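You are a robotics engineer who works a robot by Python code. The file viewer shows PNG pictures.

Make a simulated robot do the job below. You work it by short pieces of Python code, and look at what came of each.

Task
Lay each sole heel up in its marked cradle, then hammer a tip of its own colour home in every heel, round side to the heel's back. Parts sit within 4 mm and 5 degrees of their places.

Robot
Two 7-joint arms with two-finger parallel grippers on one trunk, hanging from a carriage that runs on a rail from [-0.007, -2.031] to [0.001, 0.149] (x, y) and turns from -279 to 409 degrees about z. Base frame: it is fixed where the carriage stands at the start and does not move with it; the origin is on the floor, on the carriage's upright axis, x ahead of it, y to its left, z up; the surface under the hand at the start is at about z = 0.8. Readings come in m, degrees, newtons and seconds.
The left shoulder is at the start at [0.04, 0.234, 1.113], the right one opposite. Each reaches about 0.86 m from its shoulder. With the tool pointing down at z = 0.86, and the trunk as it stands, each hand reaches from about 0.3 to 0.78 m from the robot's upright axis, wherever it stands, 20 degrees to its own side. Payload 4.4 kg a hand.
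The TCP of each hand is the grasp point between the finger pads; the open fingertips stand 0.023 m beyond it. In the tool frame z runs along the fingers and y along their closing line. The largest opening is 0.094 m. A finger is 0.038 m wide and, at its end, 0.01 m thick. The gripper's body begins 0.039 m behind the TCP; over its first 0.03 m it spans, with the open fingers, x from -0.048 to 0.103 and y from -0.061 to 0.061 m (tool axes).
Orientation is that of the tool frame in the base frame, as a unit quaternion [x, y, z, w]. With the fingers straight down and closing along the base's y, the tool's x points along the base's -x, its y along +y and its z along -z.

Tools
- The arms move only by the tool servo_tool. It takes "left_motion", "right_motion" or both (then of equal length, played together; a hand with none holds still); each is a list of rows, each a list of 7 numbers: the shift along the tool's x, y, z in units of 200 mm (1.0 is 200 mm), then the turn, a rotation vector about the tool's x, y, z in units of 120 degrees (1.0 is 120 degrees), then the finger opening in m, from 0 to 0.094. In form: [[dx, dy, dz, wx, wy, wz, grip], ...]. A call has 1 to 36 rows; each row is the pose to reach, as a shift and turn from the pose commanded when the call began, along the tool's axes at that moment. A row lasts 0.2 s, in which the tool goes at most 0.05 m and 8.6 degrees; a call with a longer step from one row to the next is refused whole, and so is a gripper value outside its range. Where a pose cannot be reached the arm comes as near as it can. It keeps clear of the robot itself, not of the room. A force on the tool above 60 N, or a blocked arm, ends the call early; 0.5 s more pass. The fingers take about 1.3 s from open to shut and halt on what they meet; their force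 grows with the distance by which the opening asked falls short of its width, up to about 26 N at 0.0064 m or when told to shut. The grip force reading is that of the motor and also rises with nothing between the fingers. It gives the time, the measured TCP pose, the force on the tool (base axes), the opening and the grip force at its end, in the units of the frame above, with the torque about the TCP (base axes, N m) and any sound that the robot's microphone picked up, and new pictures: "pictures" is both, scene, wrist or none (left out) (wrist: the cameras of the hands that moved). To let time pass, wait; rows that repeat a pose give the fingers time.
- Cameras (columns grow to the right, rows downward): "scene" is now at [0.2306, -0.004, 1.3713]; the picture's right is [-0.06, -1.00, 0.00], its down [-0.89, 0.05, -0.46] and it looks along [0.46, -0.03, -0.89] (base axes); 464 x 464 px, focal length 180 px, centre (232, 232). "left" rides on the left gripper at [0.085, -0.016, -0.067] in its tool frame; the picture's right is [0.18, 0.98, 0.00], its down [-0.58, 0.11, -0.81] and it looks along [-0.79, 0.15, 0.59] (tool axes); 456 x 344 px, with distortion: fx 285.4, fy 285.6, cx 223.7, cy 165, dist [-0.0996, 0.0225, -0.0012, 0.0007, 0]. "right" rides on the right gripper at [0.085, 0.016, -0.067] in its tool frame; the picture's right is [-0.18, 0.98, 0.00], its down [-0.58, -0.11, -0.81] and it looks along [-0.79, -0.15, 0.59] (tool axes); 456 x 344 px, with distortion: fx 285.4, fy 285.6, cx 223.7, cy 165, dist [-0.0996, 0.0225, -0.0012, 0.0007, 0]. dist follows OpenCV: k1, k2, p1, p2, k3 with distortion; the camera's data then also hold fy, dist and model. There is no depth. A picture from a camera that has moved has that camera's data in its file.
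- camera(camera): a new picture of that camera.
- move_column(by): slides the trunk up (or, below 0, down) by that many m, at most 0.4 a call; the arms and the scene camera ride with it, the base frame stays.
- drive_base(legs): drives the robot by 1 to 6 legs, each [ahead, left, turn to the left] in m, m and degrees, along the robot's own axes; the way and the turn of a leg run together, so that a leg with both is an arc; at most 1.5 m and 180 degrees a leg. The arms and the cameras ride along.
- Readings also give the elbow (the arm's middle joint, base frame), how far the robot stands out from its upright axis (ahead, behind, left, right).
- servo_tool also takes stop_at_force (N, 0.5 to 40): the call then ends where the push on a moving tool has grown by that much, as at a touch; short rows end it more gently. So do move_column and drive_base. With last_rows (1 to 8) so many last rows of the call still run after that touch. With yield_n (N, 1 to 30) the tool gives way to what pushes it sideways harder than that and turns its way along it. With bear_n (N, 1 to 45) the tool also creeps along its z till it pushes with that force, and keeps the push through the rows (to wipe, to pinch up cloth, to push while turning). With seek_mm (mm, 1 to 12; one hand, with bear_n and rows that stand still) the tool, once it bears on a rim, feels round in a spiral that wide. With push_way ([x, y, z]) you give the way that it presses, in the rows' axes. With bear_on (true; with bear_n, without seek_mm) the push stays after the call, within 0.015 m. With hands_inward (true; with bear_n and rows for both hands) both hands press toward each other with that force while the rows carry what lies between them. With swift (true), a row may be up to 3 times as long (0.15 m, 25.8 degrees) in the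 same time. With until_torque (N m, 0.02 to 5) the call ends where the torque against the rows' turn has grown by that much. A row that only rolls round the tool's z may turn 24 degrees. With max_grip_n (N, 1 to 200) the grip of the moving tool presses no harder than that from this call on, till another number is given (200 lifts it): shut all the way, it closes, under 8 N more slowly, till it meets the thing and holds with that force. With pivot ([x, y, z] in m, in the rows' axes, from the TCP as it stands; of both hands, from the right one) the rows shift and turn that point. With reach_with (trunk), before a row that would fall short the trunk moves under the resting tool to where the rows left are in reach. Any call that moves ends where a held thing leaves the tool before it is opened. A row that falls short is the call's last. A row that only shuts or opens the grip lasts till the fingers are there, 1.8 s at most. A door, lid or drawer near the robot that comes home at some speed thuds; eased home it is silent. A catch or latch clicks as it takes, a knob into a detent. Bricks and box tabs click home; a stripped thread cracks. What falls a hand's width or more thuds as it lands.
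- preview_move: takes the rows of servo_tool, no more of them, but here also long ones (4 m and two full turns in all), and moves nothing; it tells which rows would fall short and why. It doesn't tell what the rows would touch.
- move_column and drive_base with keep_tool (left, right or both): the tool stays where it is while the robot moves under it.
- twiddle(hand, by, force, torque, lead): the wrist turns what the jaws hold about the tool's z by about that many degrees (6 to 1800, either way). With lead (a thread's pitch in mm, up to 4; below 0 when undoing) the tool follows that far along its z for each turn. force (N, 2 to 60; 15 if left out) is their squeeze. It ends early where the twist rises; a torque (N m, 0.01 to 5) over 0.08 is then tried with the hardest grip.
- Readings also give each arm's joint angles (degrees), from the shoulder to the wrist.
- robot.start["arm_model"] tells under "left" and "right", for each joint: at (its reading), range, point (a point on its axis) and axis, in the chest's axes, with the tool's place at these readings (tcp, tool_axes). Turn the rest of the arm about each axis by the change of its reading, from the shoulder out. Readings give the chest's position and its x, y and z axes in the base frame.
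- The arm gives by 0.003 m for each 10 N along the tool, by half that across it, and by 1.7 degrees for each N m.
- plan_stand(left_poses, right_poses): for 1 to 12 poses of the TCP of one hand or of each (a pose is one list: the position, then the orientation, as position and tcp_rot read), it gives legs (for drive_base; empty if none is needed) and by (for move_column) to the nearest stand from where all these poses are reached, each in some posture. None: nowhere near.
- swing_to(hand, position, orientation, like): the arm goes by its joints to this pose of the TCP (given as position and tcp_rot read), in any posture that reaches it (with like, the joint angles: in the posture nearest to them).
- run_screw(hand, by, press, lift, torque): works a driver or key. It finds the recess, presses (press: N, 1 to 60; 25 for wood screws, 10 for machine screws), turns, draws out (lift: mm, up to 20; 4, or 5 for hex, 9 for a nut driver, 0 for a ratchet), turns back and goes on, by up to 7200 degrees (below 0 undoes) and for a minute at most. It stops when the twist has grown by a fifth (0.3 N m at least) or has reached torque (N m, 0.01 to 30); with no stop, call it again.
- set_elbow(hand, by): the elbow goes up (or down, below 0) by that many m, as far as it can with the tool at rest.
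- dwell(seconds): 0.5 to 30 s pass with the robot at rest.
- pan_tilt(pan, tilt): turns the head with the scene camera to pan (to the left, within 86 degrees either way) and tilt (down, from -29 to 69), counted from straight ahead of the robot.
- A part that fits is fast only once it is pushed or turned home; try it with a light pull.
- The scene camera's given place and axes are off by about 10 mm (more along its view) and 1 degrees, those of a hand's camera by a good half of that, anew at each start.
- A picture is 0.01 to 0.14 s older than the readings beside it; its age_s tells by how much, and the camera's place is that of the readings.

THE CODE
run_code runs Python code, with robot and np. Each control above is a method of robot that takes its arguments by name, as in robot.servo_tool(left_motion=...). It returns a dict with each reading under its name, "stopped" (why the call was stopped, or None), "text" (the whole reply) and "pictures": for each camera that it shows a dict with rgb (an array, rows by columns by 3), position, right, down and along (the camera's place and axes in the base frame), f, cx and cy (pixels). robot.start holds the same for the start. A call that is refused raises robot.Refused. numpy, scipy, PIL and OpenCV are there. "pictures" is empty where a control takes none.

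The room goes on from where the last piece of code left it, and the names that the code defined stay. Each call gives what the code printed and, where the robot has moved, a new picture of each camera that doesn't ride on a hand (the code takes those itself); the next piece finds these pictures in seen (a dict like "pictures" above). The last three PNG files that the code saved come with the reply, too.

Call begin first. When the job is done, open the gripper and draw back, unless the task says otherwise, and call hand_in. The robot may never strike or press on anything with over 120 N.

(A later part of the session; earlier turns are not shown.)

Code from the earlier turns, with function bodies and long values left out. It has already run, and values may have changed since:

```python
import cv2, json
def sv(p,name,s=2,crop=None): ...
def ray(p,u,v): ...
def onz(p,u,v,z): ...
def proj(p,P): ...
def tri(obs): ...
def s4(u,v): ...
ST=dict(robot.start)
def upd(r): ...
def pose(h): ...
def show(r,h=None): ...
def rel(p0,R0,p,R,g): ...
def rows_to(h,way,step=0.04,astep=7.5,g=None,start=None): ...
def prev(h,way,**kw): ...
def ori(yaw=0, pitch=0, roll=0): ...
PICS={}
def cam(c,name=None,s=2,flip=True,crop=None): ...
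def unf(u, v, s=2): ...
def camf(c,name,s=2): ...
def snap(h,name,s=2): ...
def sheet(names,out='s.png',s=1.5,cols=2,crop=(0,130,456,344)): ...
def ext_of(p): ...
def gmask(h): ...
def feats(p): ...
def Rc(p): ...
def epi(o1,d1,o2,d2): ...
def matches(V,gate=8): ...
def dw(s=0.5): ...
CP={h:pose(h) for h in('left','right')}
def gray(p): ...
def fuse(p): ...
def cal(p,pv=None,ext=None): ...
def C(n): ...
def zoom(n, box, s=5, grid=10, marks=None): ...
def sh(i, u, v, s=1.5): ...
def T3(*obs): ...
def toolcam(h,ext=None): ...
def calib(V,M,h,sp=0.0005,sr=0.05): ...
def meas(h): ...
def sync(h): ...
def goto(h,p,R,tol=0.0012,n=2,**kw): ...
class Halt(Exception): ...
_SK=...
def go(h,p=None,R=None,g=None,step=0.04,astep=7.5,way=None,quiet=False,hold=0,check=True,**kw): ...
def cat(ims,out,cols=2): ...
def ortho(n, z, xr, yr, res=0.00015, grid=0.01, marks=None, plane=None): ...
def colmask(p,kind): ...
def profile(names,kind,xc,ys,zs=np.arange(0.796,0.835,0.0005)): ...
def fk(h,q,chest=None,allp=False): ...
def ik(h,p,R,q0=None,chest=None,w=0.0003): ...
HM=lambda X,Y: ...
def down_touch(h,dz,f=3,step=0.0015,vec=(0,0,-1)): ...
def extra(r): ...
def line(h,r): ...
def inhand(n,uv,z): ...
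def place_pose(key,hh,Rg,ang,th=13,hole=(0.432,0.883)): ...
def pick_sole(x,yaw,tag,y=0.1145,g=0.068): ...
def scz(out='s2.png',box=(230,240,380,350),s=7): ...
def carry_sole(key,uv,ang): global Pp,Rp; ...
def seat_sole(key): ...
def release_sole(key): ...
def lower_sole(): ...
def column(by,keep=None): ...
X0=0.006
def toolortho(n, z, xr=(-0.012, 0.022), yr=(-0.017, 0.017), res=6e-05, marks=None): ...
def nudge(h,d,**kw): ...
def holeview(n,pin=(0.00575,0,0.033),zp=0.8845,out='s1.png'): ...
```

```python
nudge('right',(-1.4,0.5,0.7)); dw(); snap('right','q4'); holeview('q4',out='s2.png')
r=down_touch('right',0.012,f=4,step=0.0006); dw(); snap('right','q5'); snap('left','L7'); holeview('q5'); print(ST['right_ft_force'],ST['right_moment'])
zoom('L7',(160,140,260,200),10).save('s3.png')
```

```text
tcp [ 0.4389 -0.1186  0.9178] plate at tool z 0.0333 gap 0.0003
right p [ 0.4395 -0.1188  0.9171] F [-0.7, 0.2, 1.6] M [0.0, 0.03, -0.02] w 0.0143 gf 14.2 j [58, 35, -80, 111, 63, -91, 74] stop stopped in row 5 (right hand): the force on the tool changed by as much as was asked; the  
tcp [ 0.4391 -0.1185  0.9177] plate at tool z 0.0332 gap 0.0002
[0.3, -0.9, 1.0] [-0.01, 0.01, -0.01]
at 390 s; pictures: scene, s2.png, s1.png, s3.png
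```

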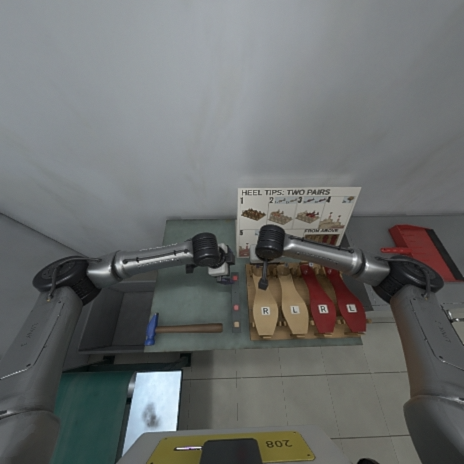

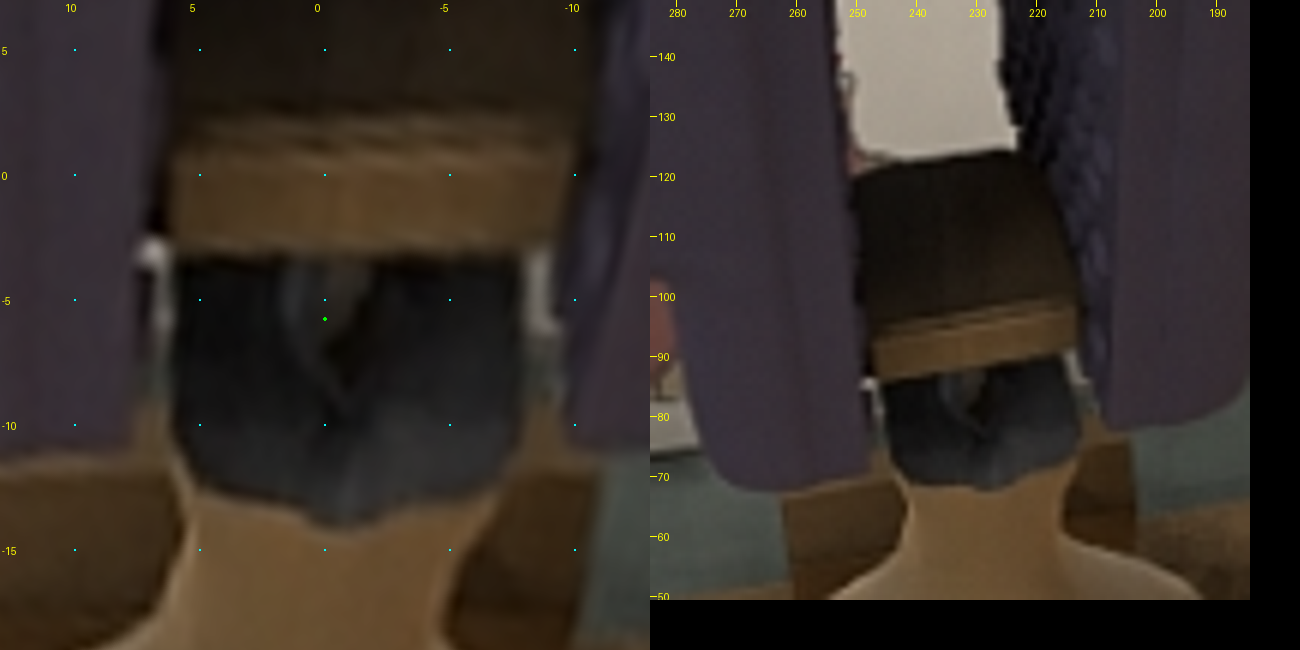

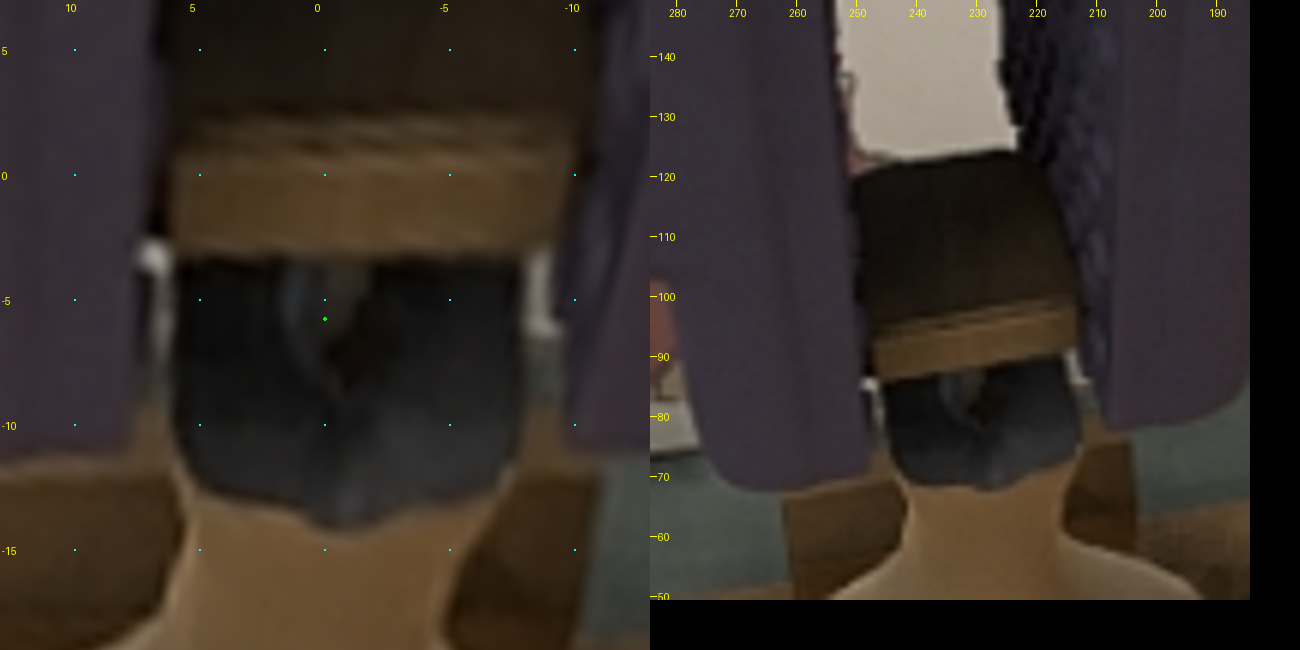

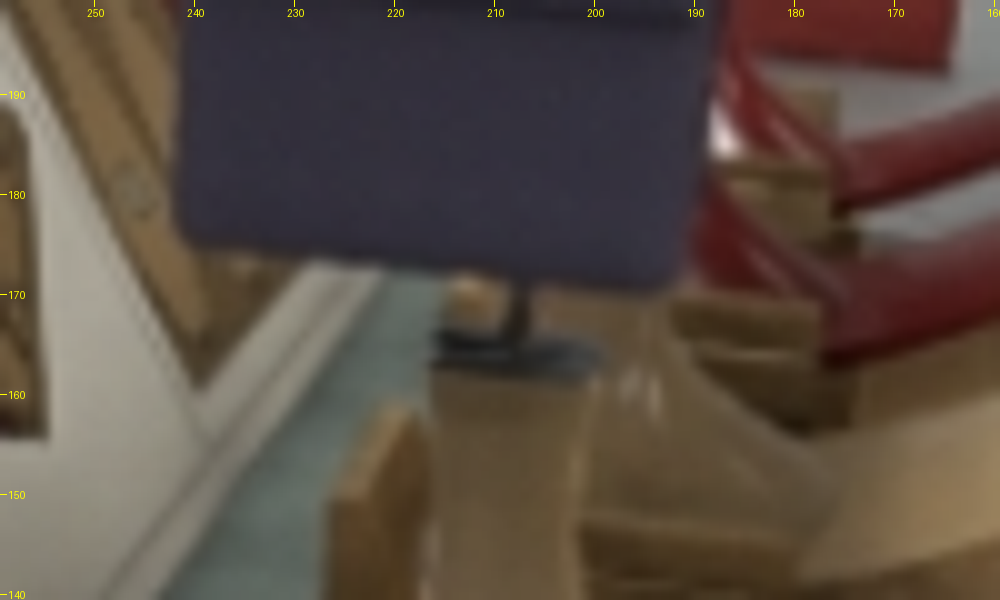

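```python
r=upd(robot.servo_tool(right_motion=[[0,0,0,0,0,0,0]]*3,max_grip_n=25)); line('right',r)
r=upd(robot.servo_tool(right_motion=[[0,0,0,0,0,0,0]]*5,bear_n=8,seek_mm=2)); line('right',r); print([l for l in r['text'].split('\n') if not l.startswith(_SK)]); CP['right']=pose('right')
dw(); snap('right','q6'); snap('left','L7'); holeview('q6'); print(ST['right_ft_force'],ST['right_moment'])
zoom('L7',(160,140,260,200),10).save('s3.png')
```

```text
right p [ 0.4395 -0.1193  0.9171] F [-1.2, 0.4, 0.3] M [0.0, 0.02, 0.01] w 0.0138 gf 25.4 j [58, 35, -80, 111, 63, -91, 74] stop  
right p [ 0.4383 -0.1206  0.9042] F [2.4, -4.1, 9.4] M [-0.08, 0.04, 0.02] w 0.0139 gf 26.2 j [56, 34, -79, 109, 61, -91, 73] stop  ['the right tool went since the first touch: [0.0001, -0.0011, -0.0038]']
['the right tool went since the first touch: [0.0001, -0.0011, -0.0038]']
tcp [ 0.4385 -0.1213  0.9045] plate at tool z 0.02 gap -0.013
[2.6, -4.4, 9.1] [-0.09, 0.08, 0.02]
at 409 s; pictures: scene, s1.png, s3.png
```

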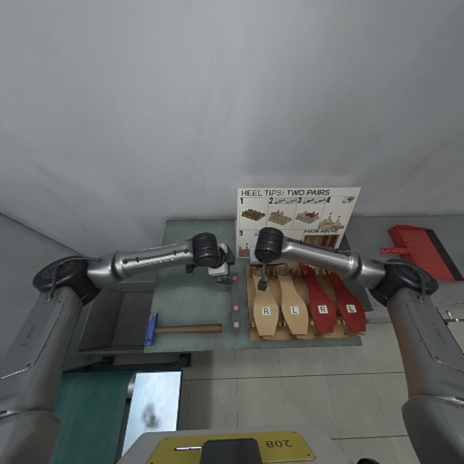

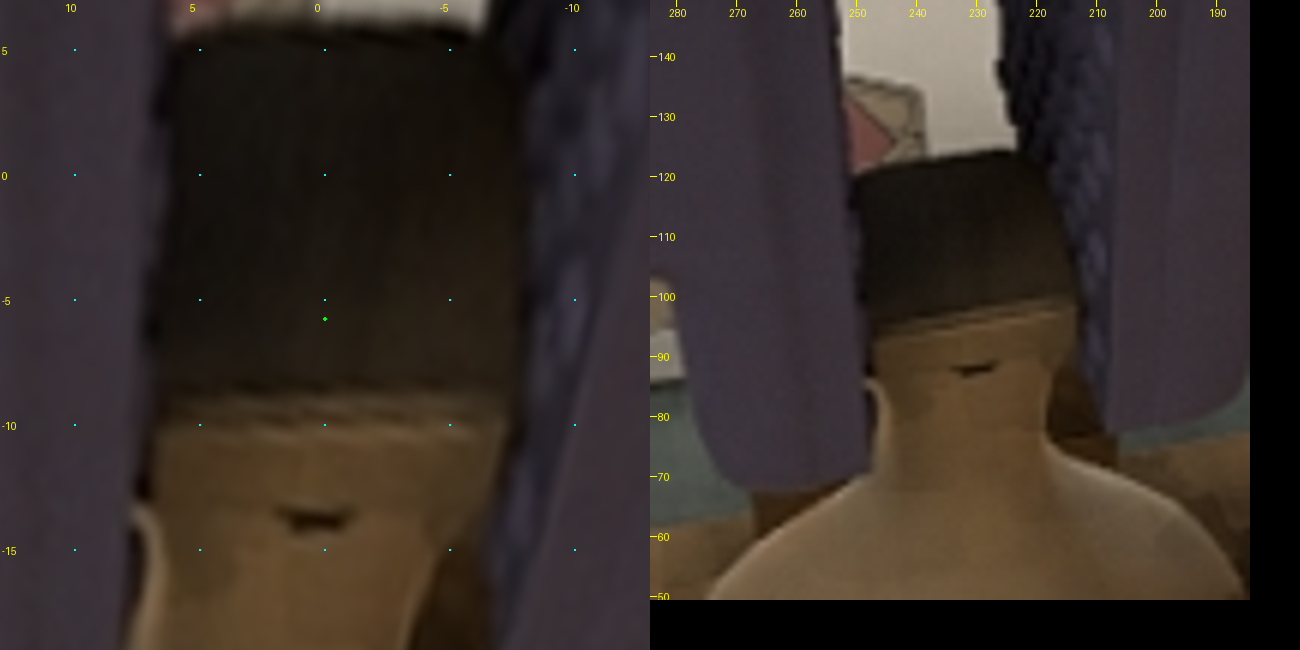

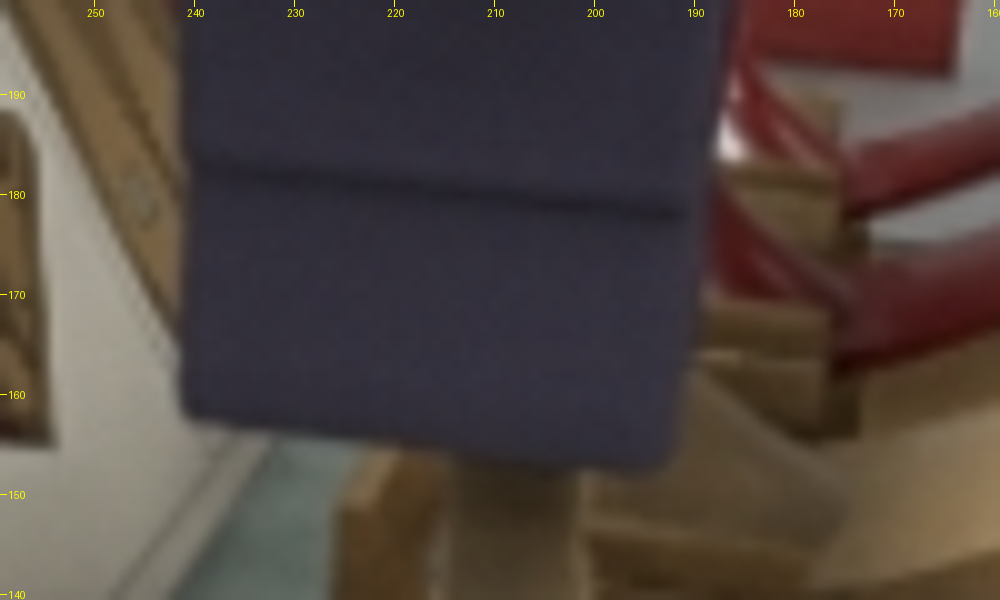

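```python
nudge('right',(0.3,-0.6,1.2)); line('right',dw())
go('right',None,None,g=0.03); dw(); snap('right','q7')
nudge('right',(0,0,40),step=0.01); dw(); snap('left','L8'); snap('right','q8')
go('left',[0.43,-0.045,0.895],ori(-90,30),quiet=True); dw(); snap('left','L9')
sheet(['q7','q8'],'s1.png'); zoom('L8',(160,140,260,200),10).save('s2.png'); sheet(['L9'],'s3.png',3,crop=(0,110,456,344))
```

```text
right p [ 0.4378 -0.1201  0.9044] F [3.4, -1.6, 4.2] M [-0.03, -0.03, 0.03] w 0.0139 gf 26.1 j [56, 34, -79, 110, 61, -91, 72] stop  
right p [ 0.4379 -0.1195  0.903 ] F [-1.1, -0.4, 0.3] M [0.01, 0.03, -0.01] w 0.03 gf 0.2 j [56, 34, -79, 109, 61, -91, 72] stop
at 415 s; pictures: scene, s1.png, s2.png, s3.png
```

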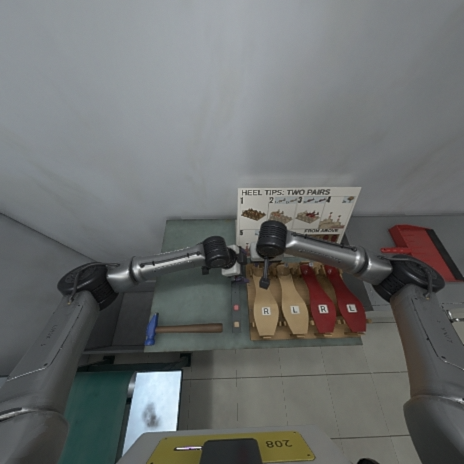

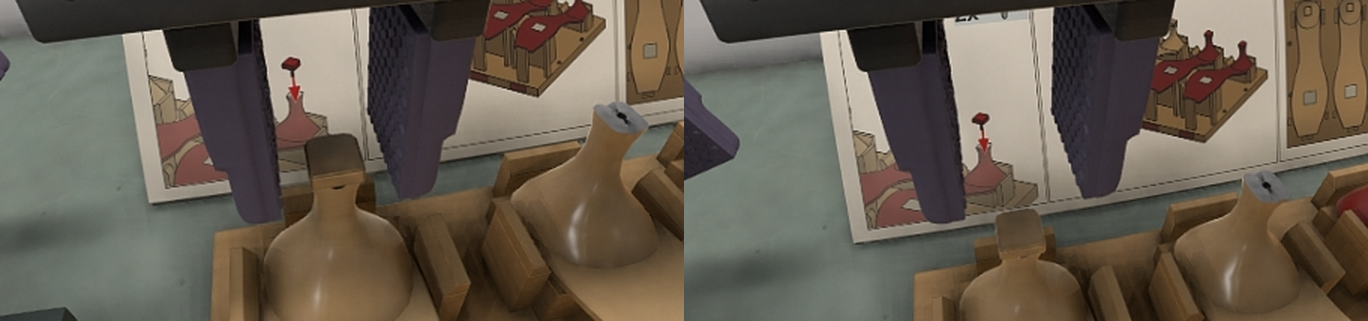

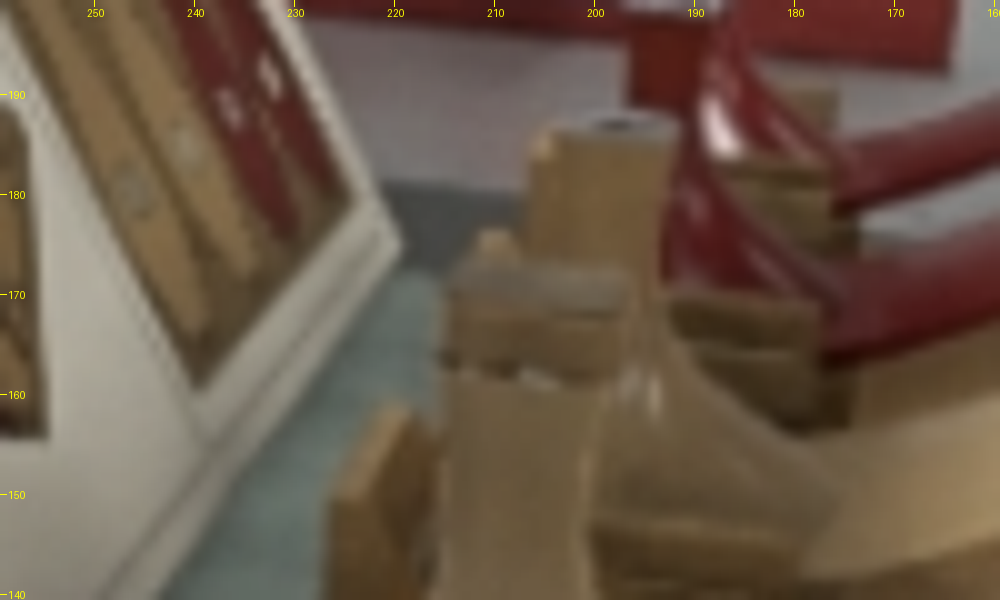

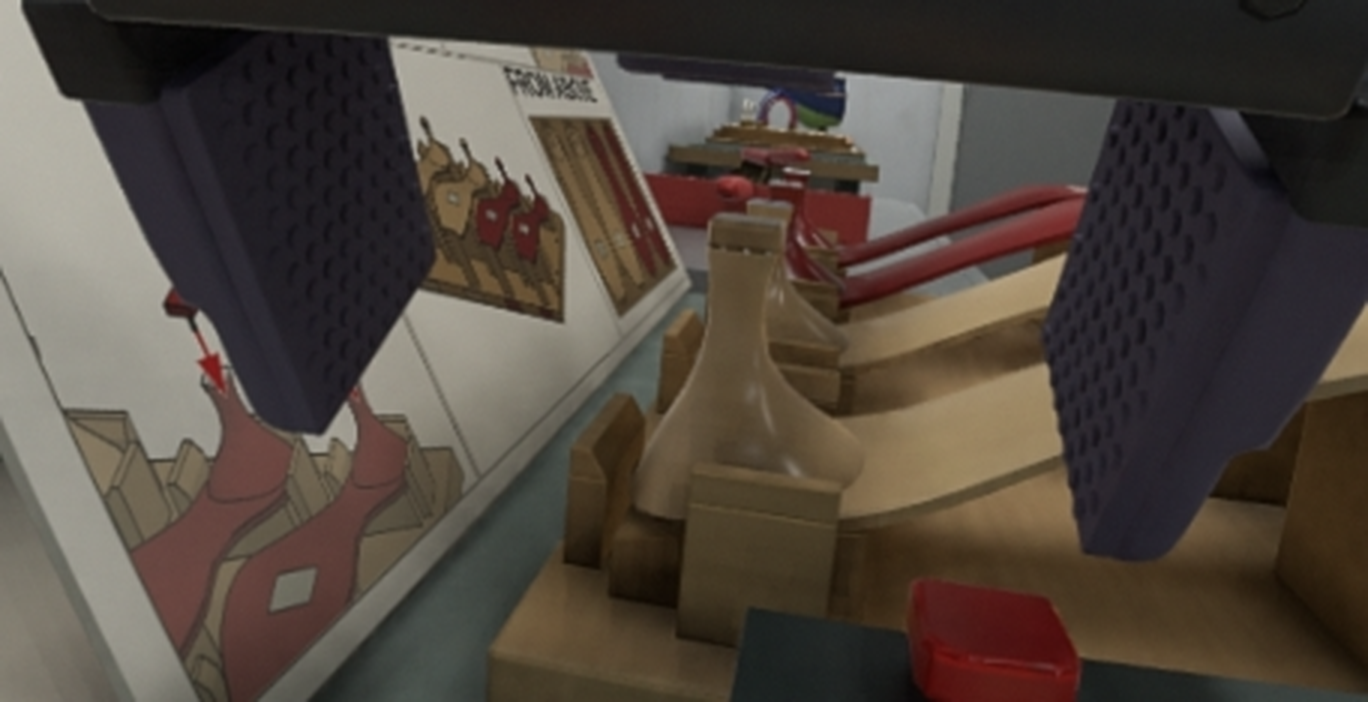

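```python
cat([zoom('L9',(185,135,230,175),14),zoom('q7',(205,70,260,130),10)],'s1.png')
go('left',[0.43,-0.035,0.91],None,quiet=True,step=0.01)
go('left',[0.40,0.12,0.93],ori(-90,20),quiet=True)
```

```text
at 417 s; pictures: scene, s1.png
```

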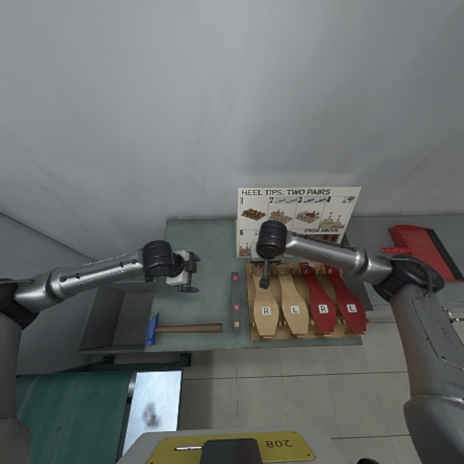

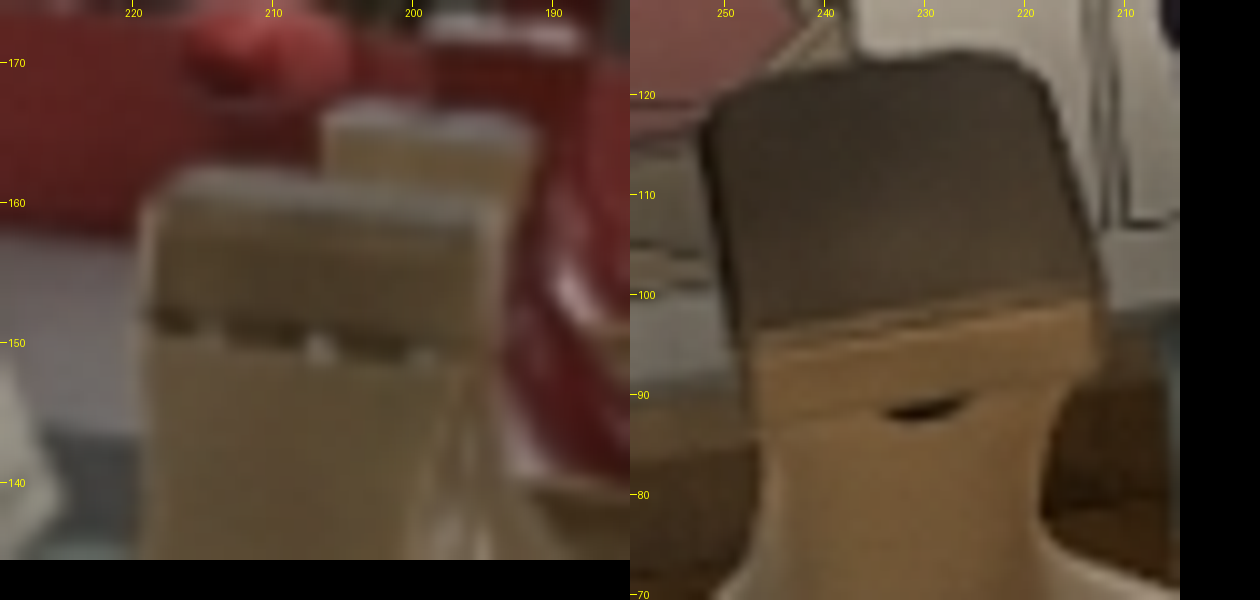

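```python
def hover_tip(x,y,yaw,tag):
    R=ori(yaw,0); P=np.array([x,y,0.879])-R.apply([X0,0,0])
    go('right',P+[0,0,0.06],R,g=0.03,quiet=True)
    goto('right',P+[0,0,0.016],R,tol=0.0008,step=0.015)
    goto('right',P,R,tol=0.0007,step=0.005,stop_at_force=4); dw(); snap('right',tag); print(fuse(PICS[tag])['tp2'])
    cat([toolortho(tag,0.0155),zoom(tag,(165,50,305,170),5)],'s1.png')
go('right',way=[([0.40,-0.08,0.97],None),([0.30,-0.024,0.96],None)],quiet=True)
hover_tip(0.2449,-0.0247,0,'p5')
```

```text
[ 0.2517 -0.0226  0.8798]
at 425 s; pictures: scene, s1.png
```

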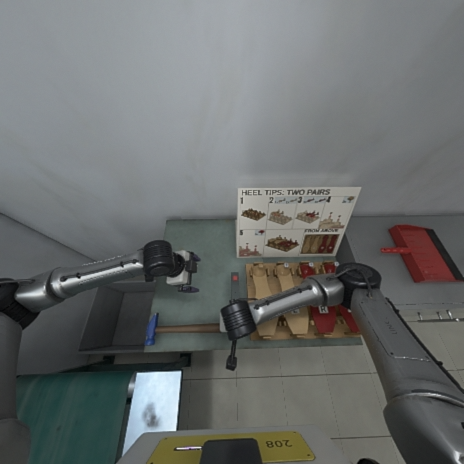

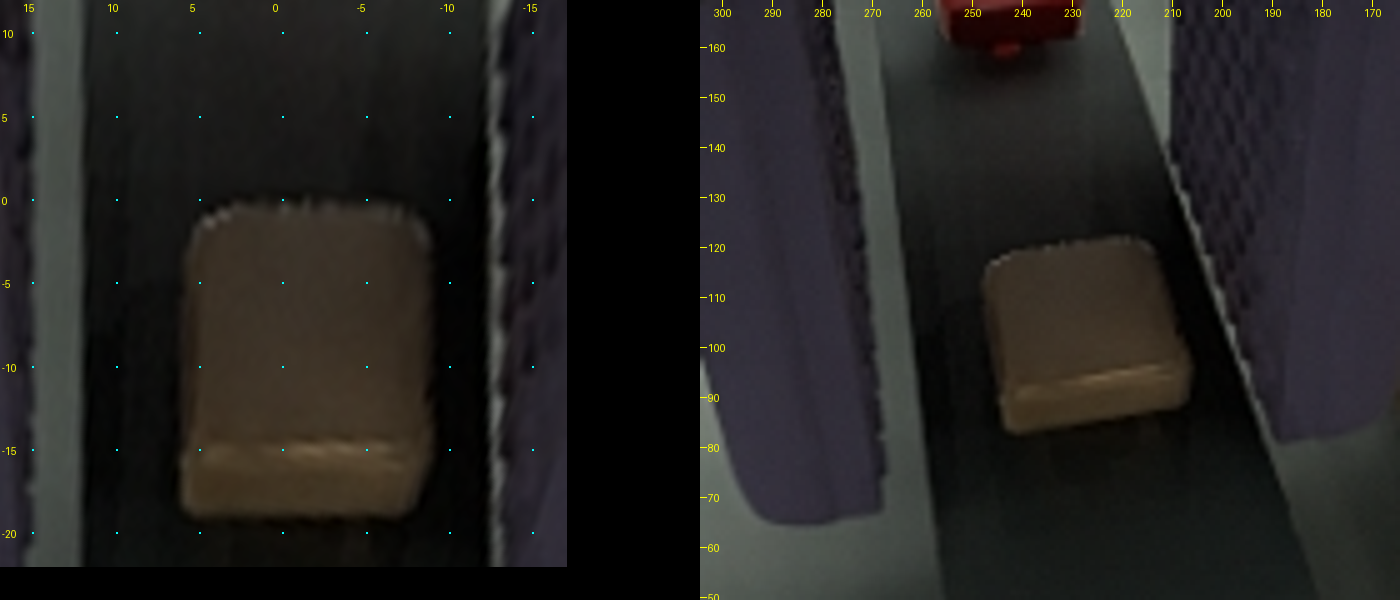

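```python
def tipcentre(n,kind):
    im=np.array(toolortho(n,0.0155,res=0.0001).convert('RGB')).astype(float)
    p=dict(toolcam('right')); 
    R,G,B=im[...,0],im[...,1],im[...,2]
    m=((R>B*1.18)&(R>G*1.08)&(R>28)).astype(np.uint8); m[:14]=0; m[:,:16]=0
    m=cv2.morphologyEx(m,cv2.MORPH_CLOSE,np.ones((7,7),np.uint8)); m=cv2.morphologyEx(m,cv2.MORPH_OPEN,np.ones((7,7),np.uint8))
    n_,lab,stt,cen=cv2.connectedComponentsWithStats(m)
    k=1+np.argmin([np.hypot(c[0]-170,c[1]-195)+(1e3 if s[4]<8000 else 0) for c,s in zip(cen[1:],stt[1:])]); mm=lab==k
    rows=np.where(mm.any(1))[0]; r0,r1=rows[0],rows[-1]; mid=mm[r0+50:r0+120]
    l=np.mean([np.where(x)[0][0] for x in mid]); rr=np.mean([np.where(x)[0][-1] for x in mid])
    return dict(y=round(17-(l+rr)/20,2),w=round((rr-l)/10,1),far=round(12-r0/10,1),near=round(12-r1/10,1))
print(tipcentre('p2','t'),tipcentre('p5','t'))
nudge('right',(-0.7,-1.5,-0.9)); dw(); snap('right','p6'); print(tipcentre('p6','t'),fuse(PICS['p6'])['tp2'])
cat([toolortho('p6',0.0155),zoom('p6',(165,50,305,170),5)],'s1.png')
```

```text
{'y': np.float64(0.21), 'w': np.float64(14.6), 'far': np.float64(2.3), 'near': np.float64(-17.3)} {'y': np.float64(-1.27), 'w': np.float64(14.6), 'far': np.float64(0.0), 'near': np.float64(-19.0)}
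{'y': np.float64(0.2), 'w': np.float64(14.5), 'far': np.float64(2.2), 'near': np.float64(-17.1)} [ 0.2513 -0.025   0.8793]
at 426 s; pictures: scene, s1.png
```

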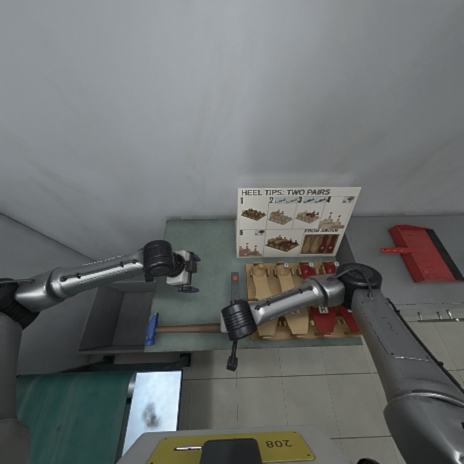

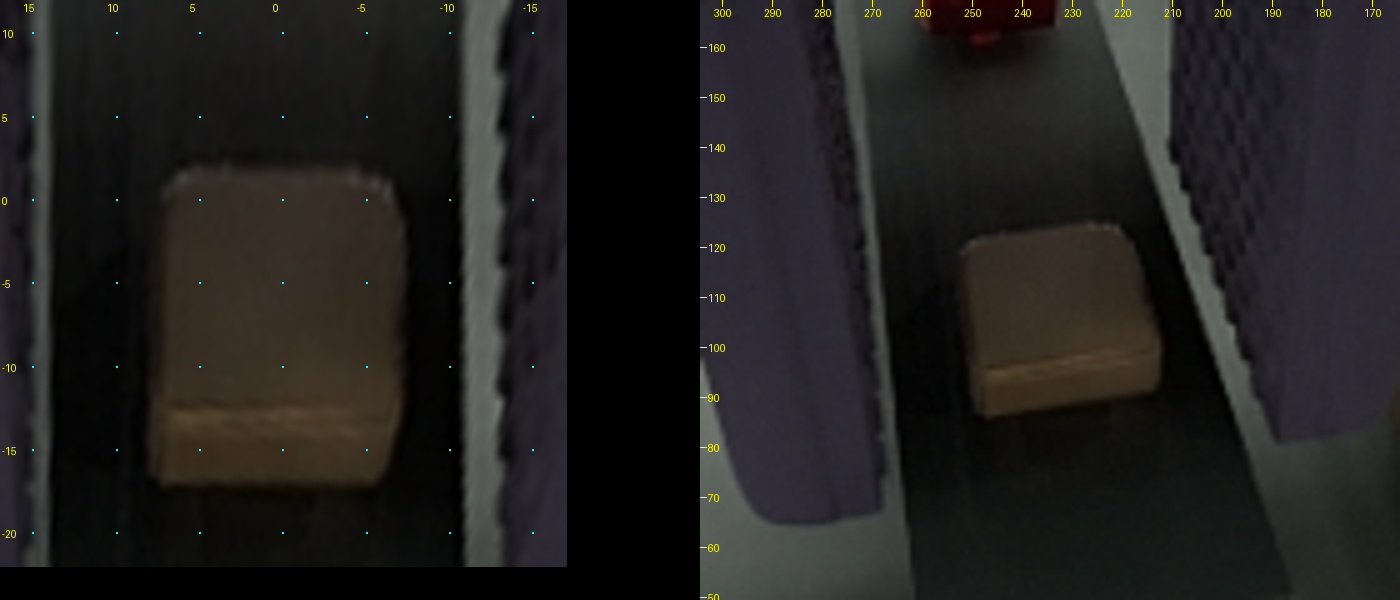

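```python
HOLE={'tR':(0.433,-0.1204),'tL':(0.4333,-0.2166),'rR':(0.4331,-0.3098),'rL':(0.4325,-0.4043)}
def take_tip(key):
    go('right',None,None,g=0.0,max_grip_n=15,quiet=True); r=dw(1.0); line('right',r)
    assert 0.0125<ST['right_grip_width']<0.016
    p,R=CP['right']
    go('right',p+[0,0,0.008],None,step=0.002,stop_at_force=8,quiet=True)
    go('right',p+[0,0,0.03],None,step=0.003,stop_at_force=8,quiet=True); 
    upd(robot.servo_tool(right_motion=[[0,0,0,0,0,0,0]]*3,max_grip_n=25)); dw(); snap('right',key+'h')
    x,y=HOLE[key]
    go('right',way=[([p[0],p[1],0.955],None),([0.40,-0.06,0.96],ori(0,0))],quiet=True)
    go('right',[x+0.00575,y,0.955],None,quiet=True)
    goto('right',[x+0.00575,y,0.930],ori(0,0),step=0.01,tol=0.0008)
    nudge('right',(0,0,-8),step=0.003); dw(); snap('right',key+'i'); holeview(key+'i')
    cat([toolortho(key+'h',0.0155),toolortho(key+'i',0.0155)],'s2.png')
take_tip('tL')
```

```text
right p [ 0.2522 -0.025   0.879 ] F [-0.5, 0.3, 0.5] M [-0.01, -0.02, -0.04] w 0.0141 gf 13.8 j [52, 22, -98, 128, 49, -95, 107] stop  
tcp [ 0.4382 -0.2156  0.9225] plate at tool z 0.038 gap 0.005
at 441 s; pictures: scene, s1.png, s2.png
```

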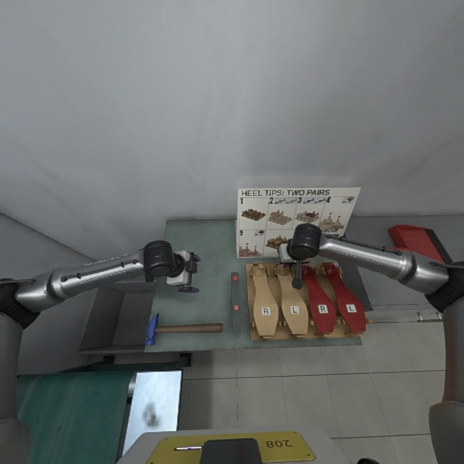

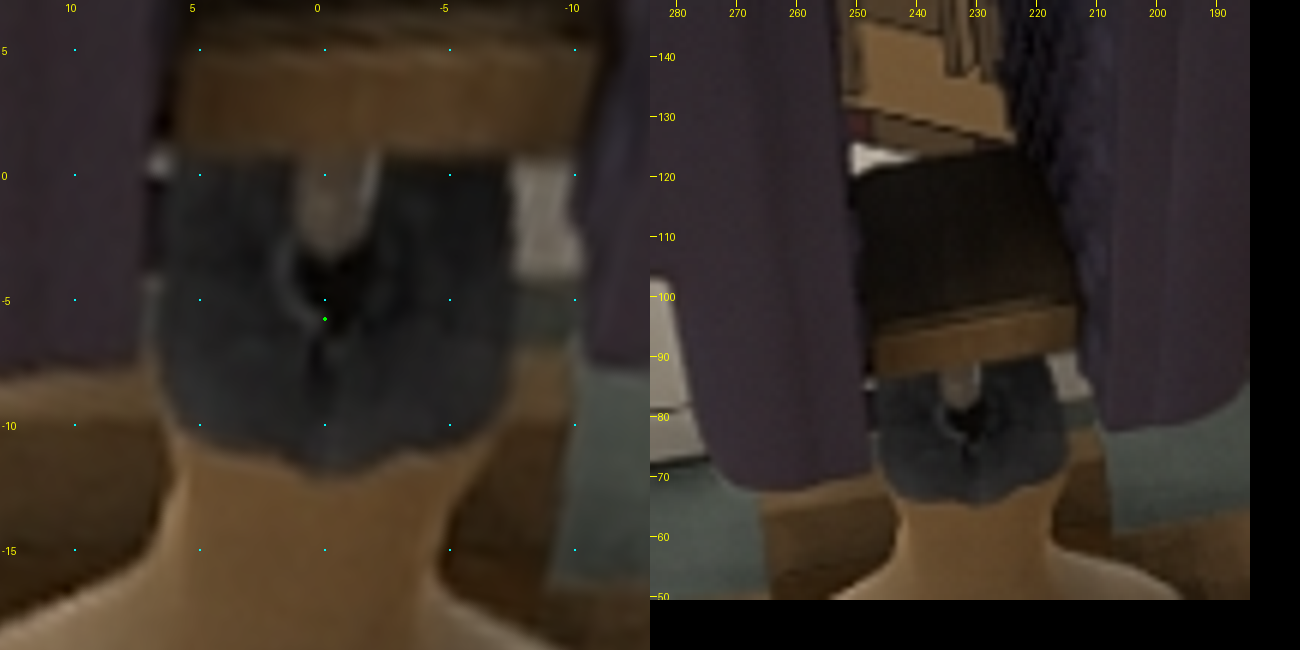

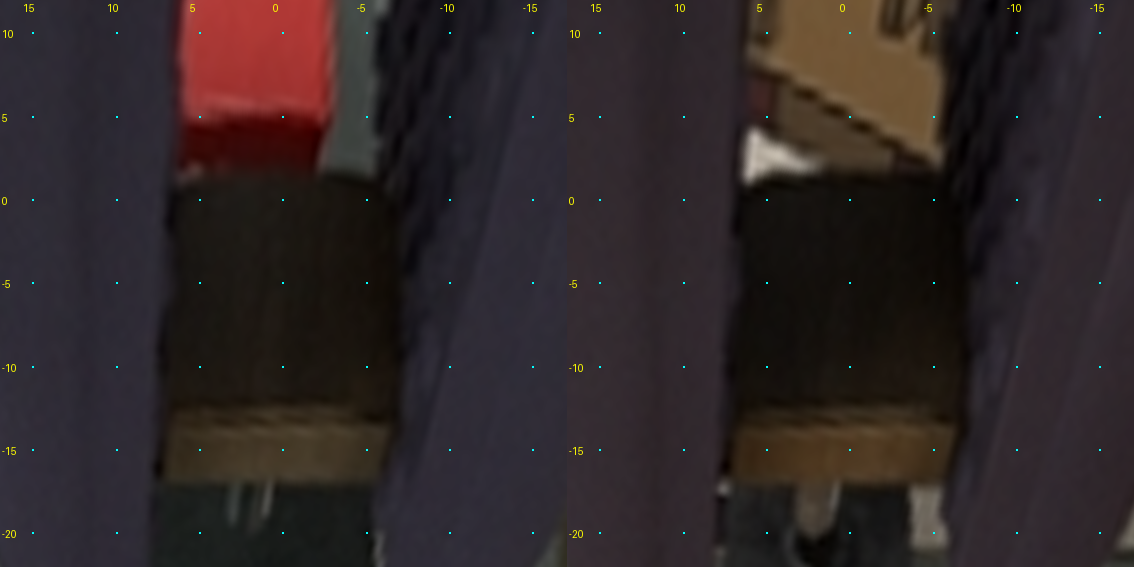

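```python
nudge('right',(1.2,-0.3,-2.5)); dw(); snap('right','u1'); holeview('u1',out='s2.png')
r=down_touch('right',0.017,f=4,step=0.0006); dw(); snap('right','u2'); holeview('u2'); print(ST['right_ft_force'],ST['right_moment'])
```

```text
tcp [ 0.439  -0.2158  0.9202] plate at tool z 0.0357 gap 0.0027
right p [ 0.4391 -0.217   0.9089] F [-0.2, 0.3, 0.5] M [0.0, 0.02, 0.0] w 0.014 gf 25.9 j [64, 49, -89, 112, 67, -80, 66] stop stopped in row 28 (right hand): the force on the tool changed by as much as was asked; the 
tcp [ 0.4396 -0.2163  0.9084] plate at tool z 0.0239 gap -0.0091
[0.6, -0.2, 0.6] [0.0, 0.01, 0.0]
at 449 s; pictures: scene, s2.png, s1.png
```

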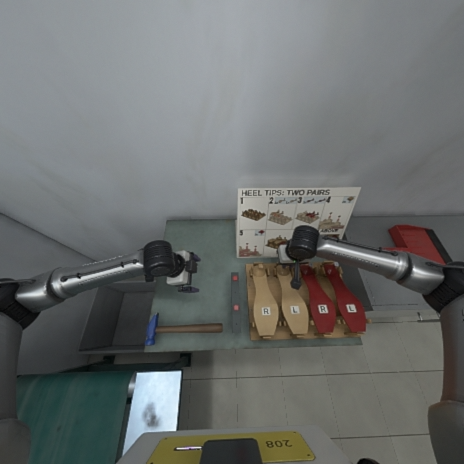

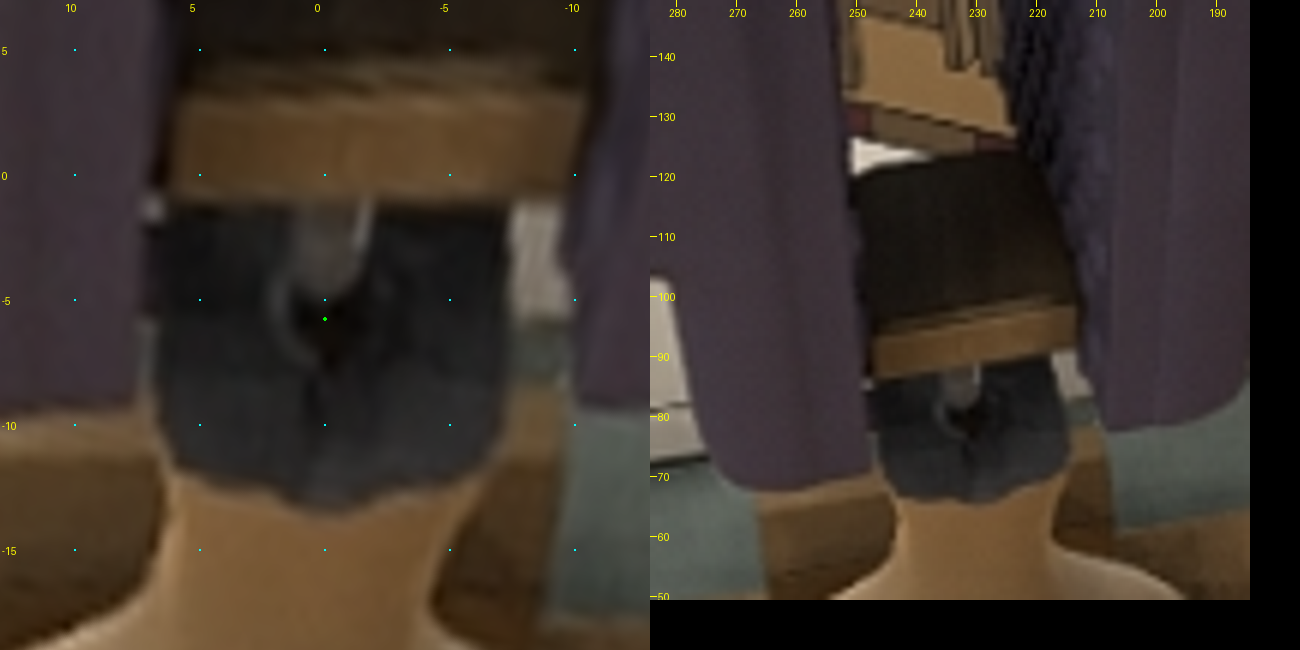

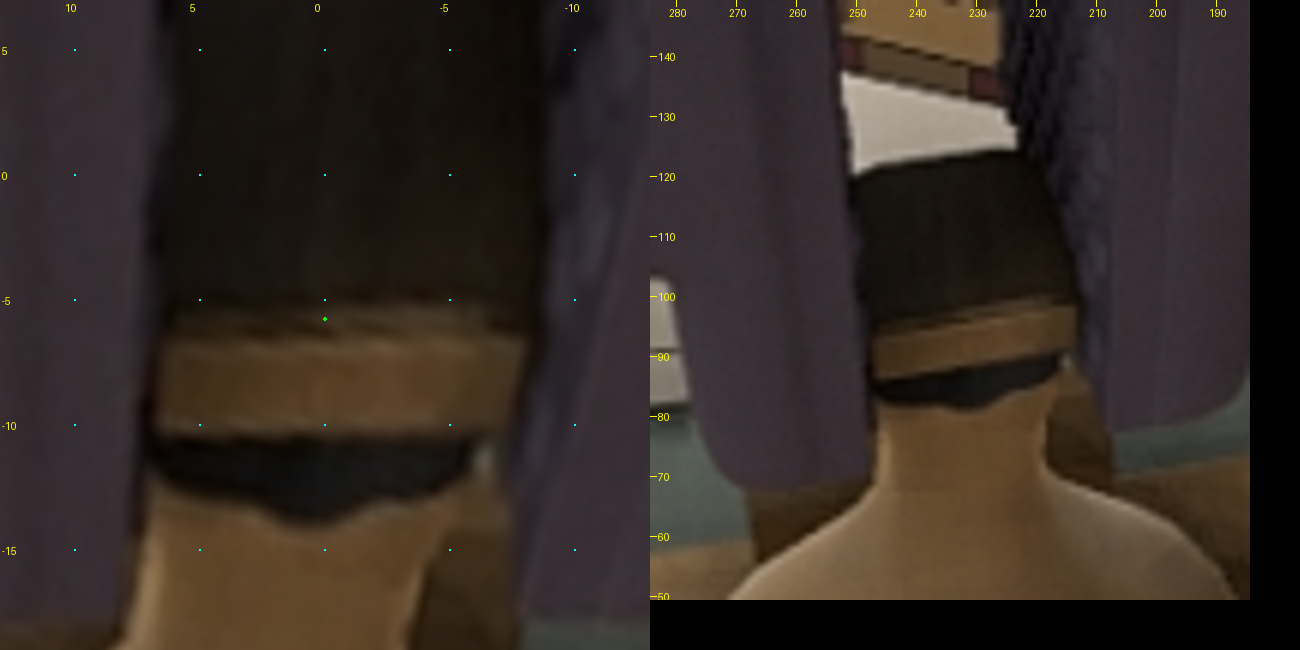

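```python
go('right',None,None,g=0.03); dw(); snap('right','u3')
nudge('right',(0,0,35),step=0.01); dw(); snap('right','u4')
go('left',[0.405,-0.01,0.915],ori(-90,22),quiet=True); dw(); snap('left','L10')
cat([zoom('u3',(185,50,285,150),6),zoom('q7',(185,50,285,150),6)],'s1.png'); sheet(['L10'],'s3.png',3,crop=(0,110,456,344))
```

```text
right p [ 0.4391 -0.217   0.9088] F [0.0, -0.2, 0.7] M [0.01, 0.0, -0.02] w 0.0301 gf 0.0 j [64, 49, -89, 112, 67, -80, 66] stop
at 453 s; pictures: scene, s1.png, s3.png
```

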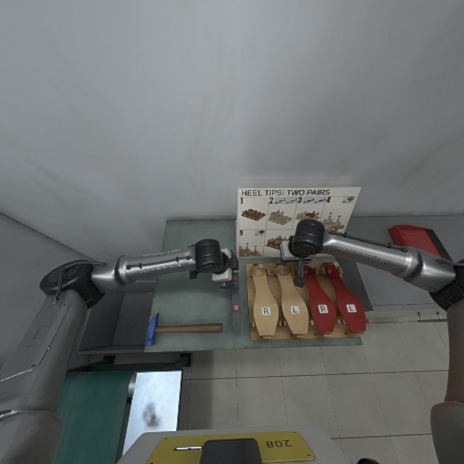

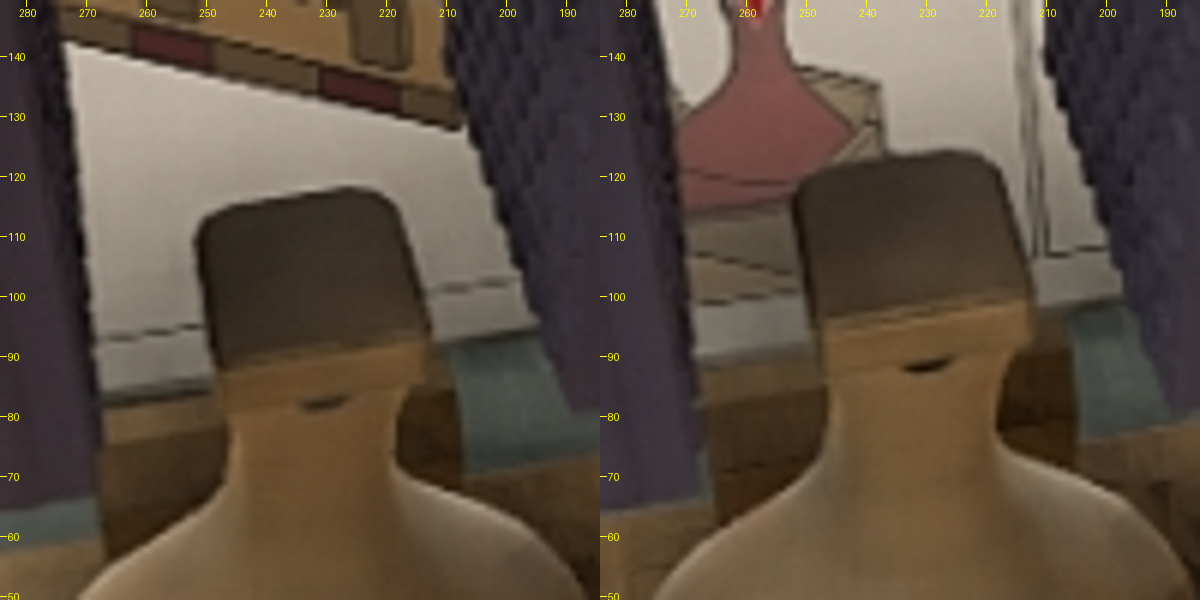

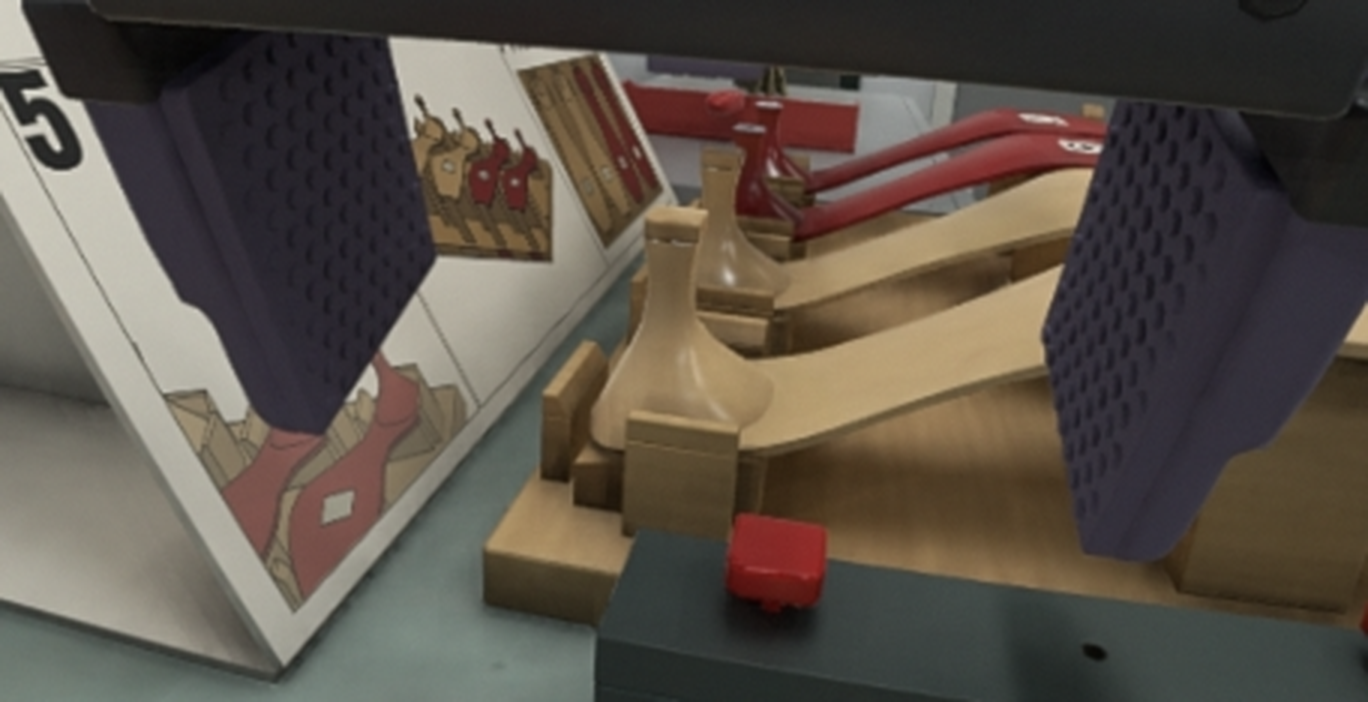

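```python
go('left',[0.40,0.14,0.95],ori(-90,15),quiet=True)
def toplook(key,tag):
    x,y=HOLE[key]; R=ori(0,-15)
    go('right',[x+0.014,y-0.002,0.945],R,g=0.06,quiet=True); go('right',[x+0.014,y-0.002,0.922],R,quiet=True,step=0.012); dw(); snap('right',tag)
    go('right',[x+0.014,y-0.002,0.945],R,quiet=True)
    return ortho(tag,0.8895,(x-0.016,x+0.014),(y-0.015,y+0.015),0.00005,grid=0.005)
cat([toplook('tL','v2'),toplook('tR','v1')][::-1],'s1.png'); sheet(['v1','v2'],'s2.png')
```

```text
at 460 s; pictures: scene, s1.png, s2.png
```

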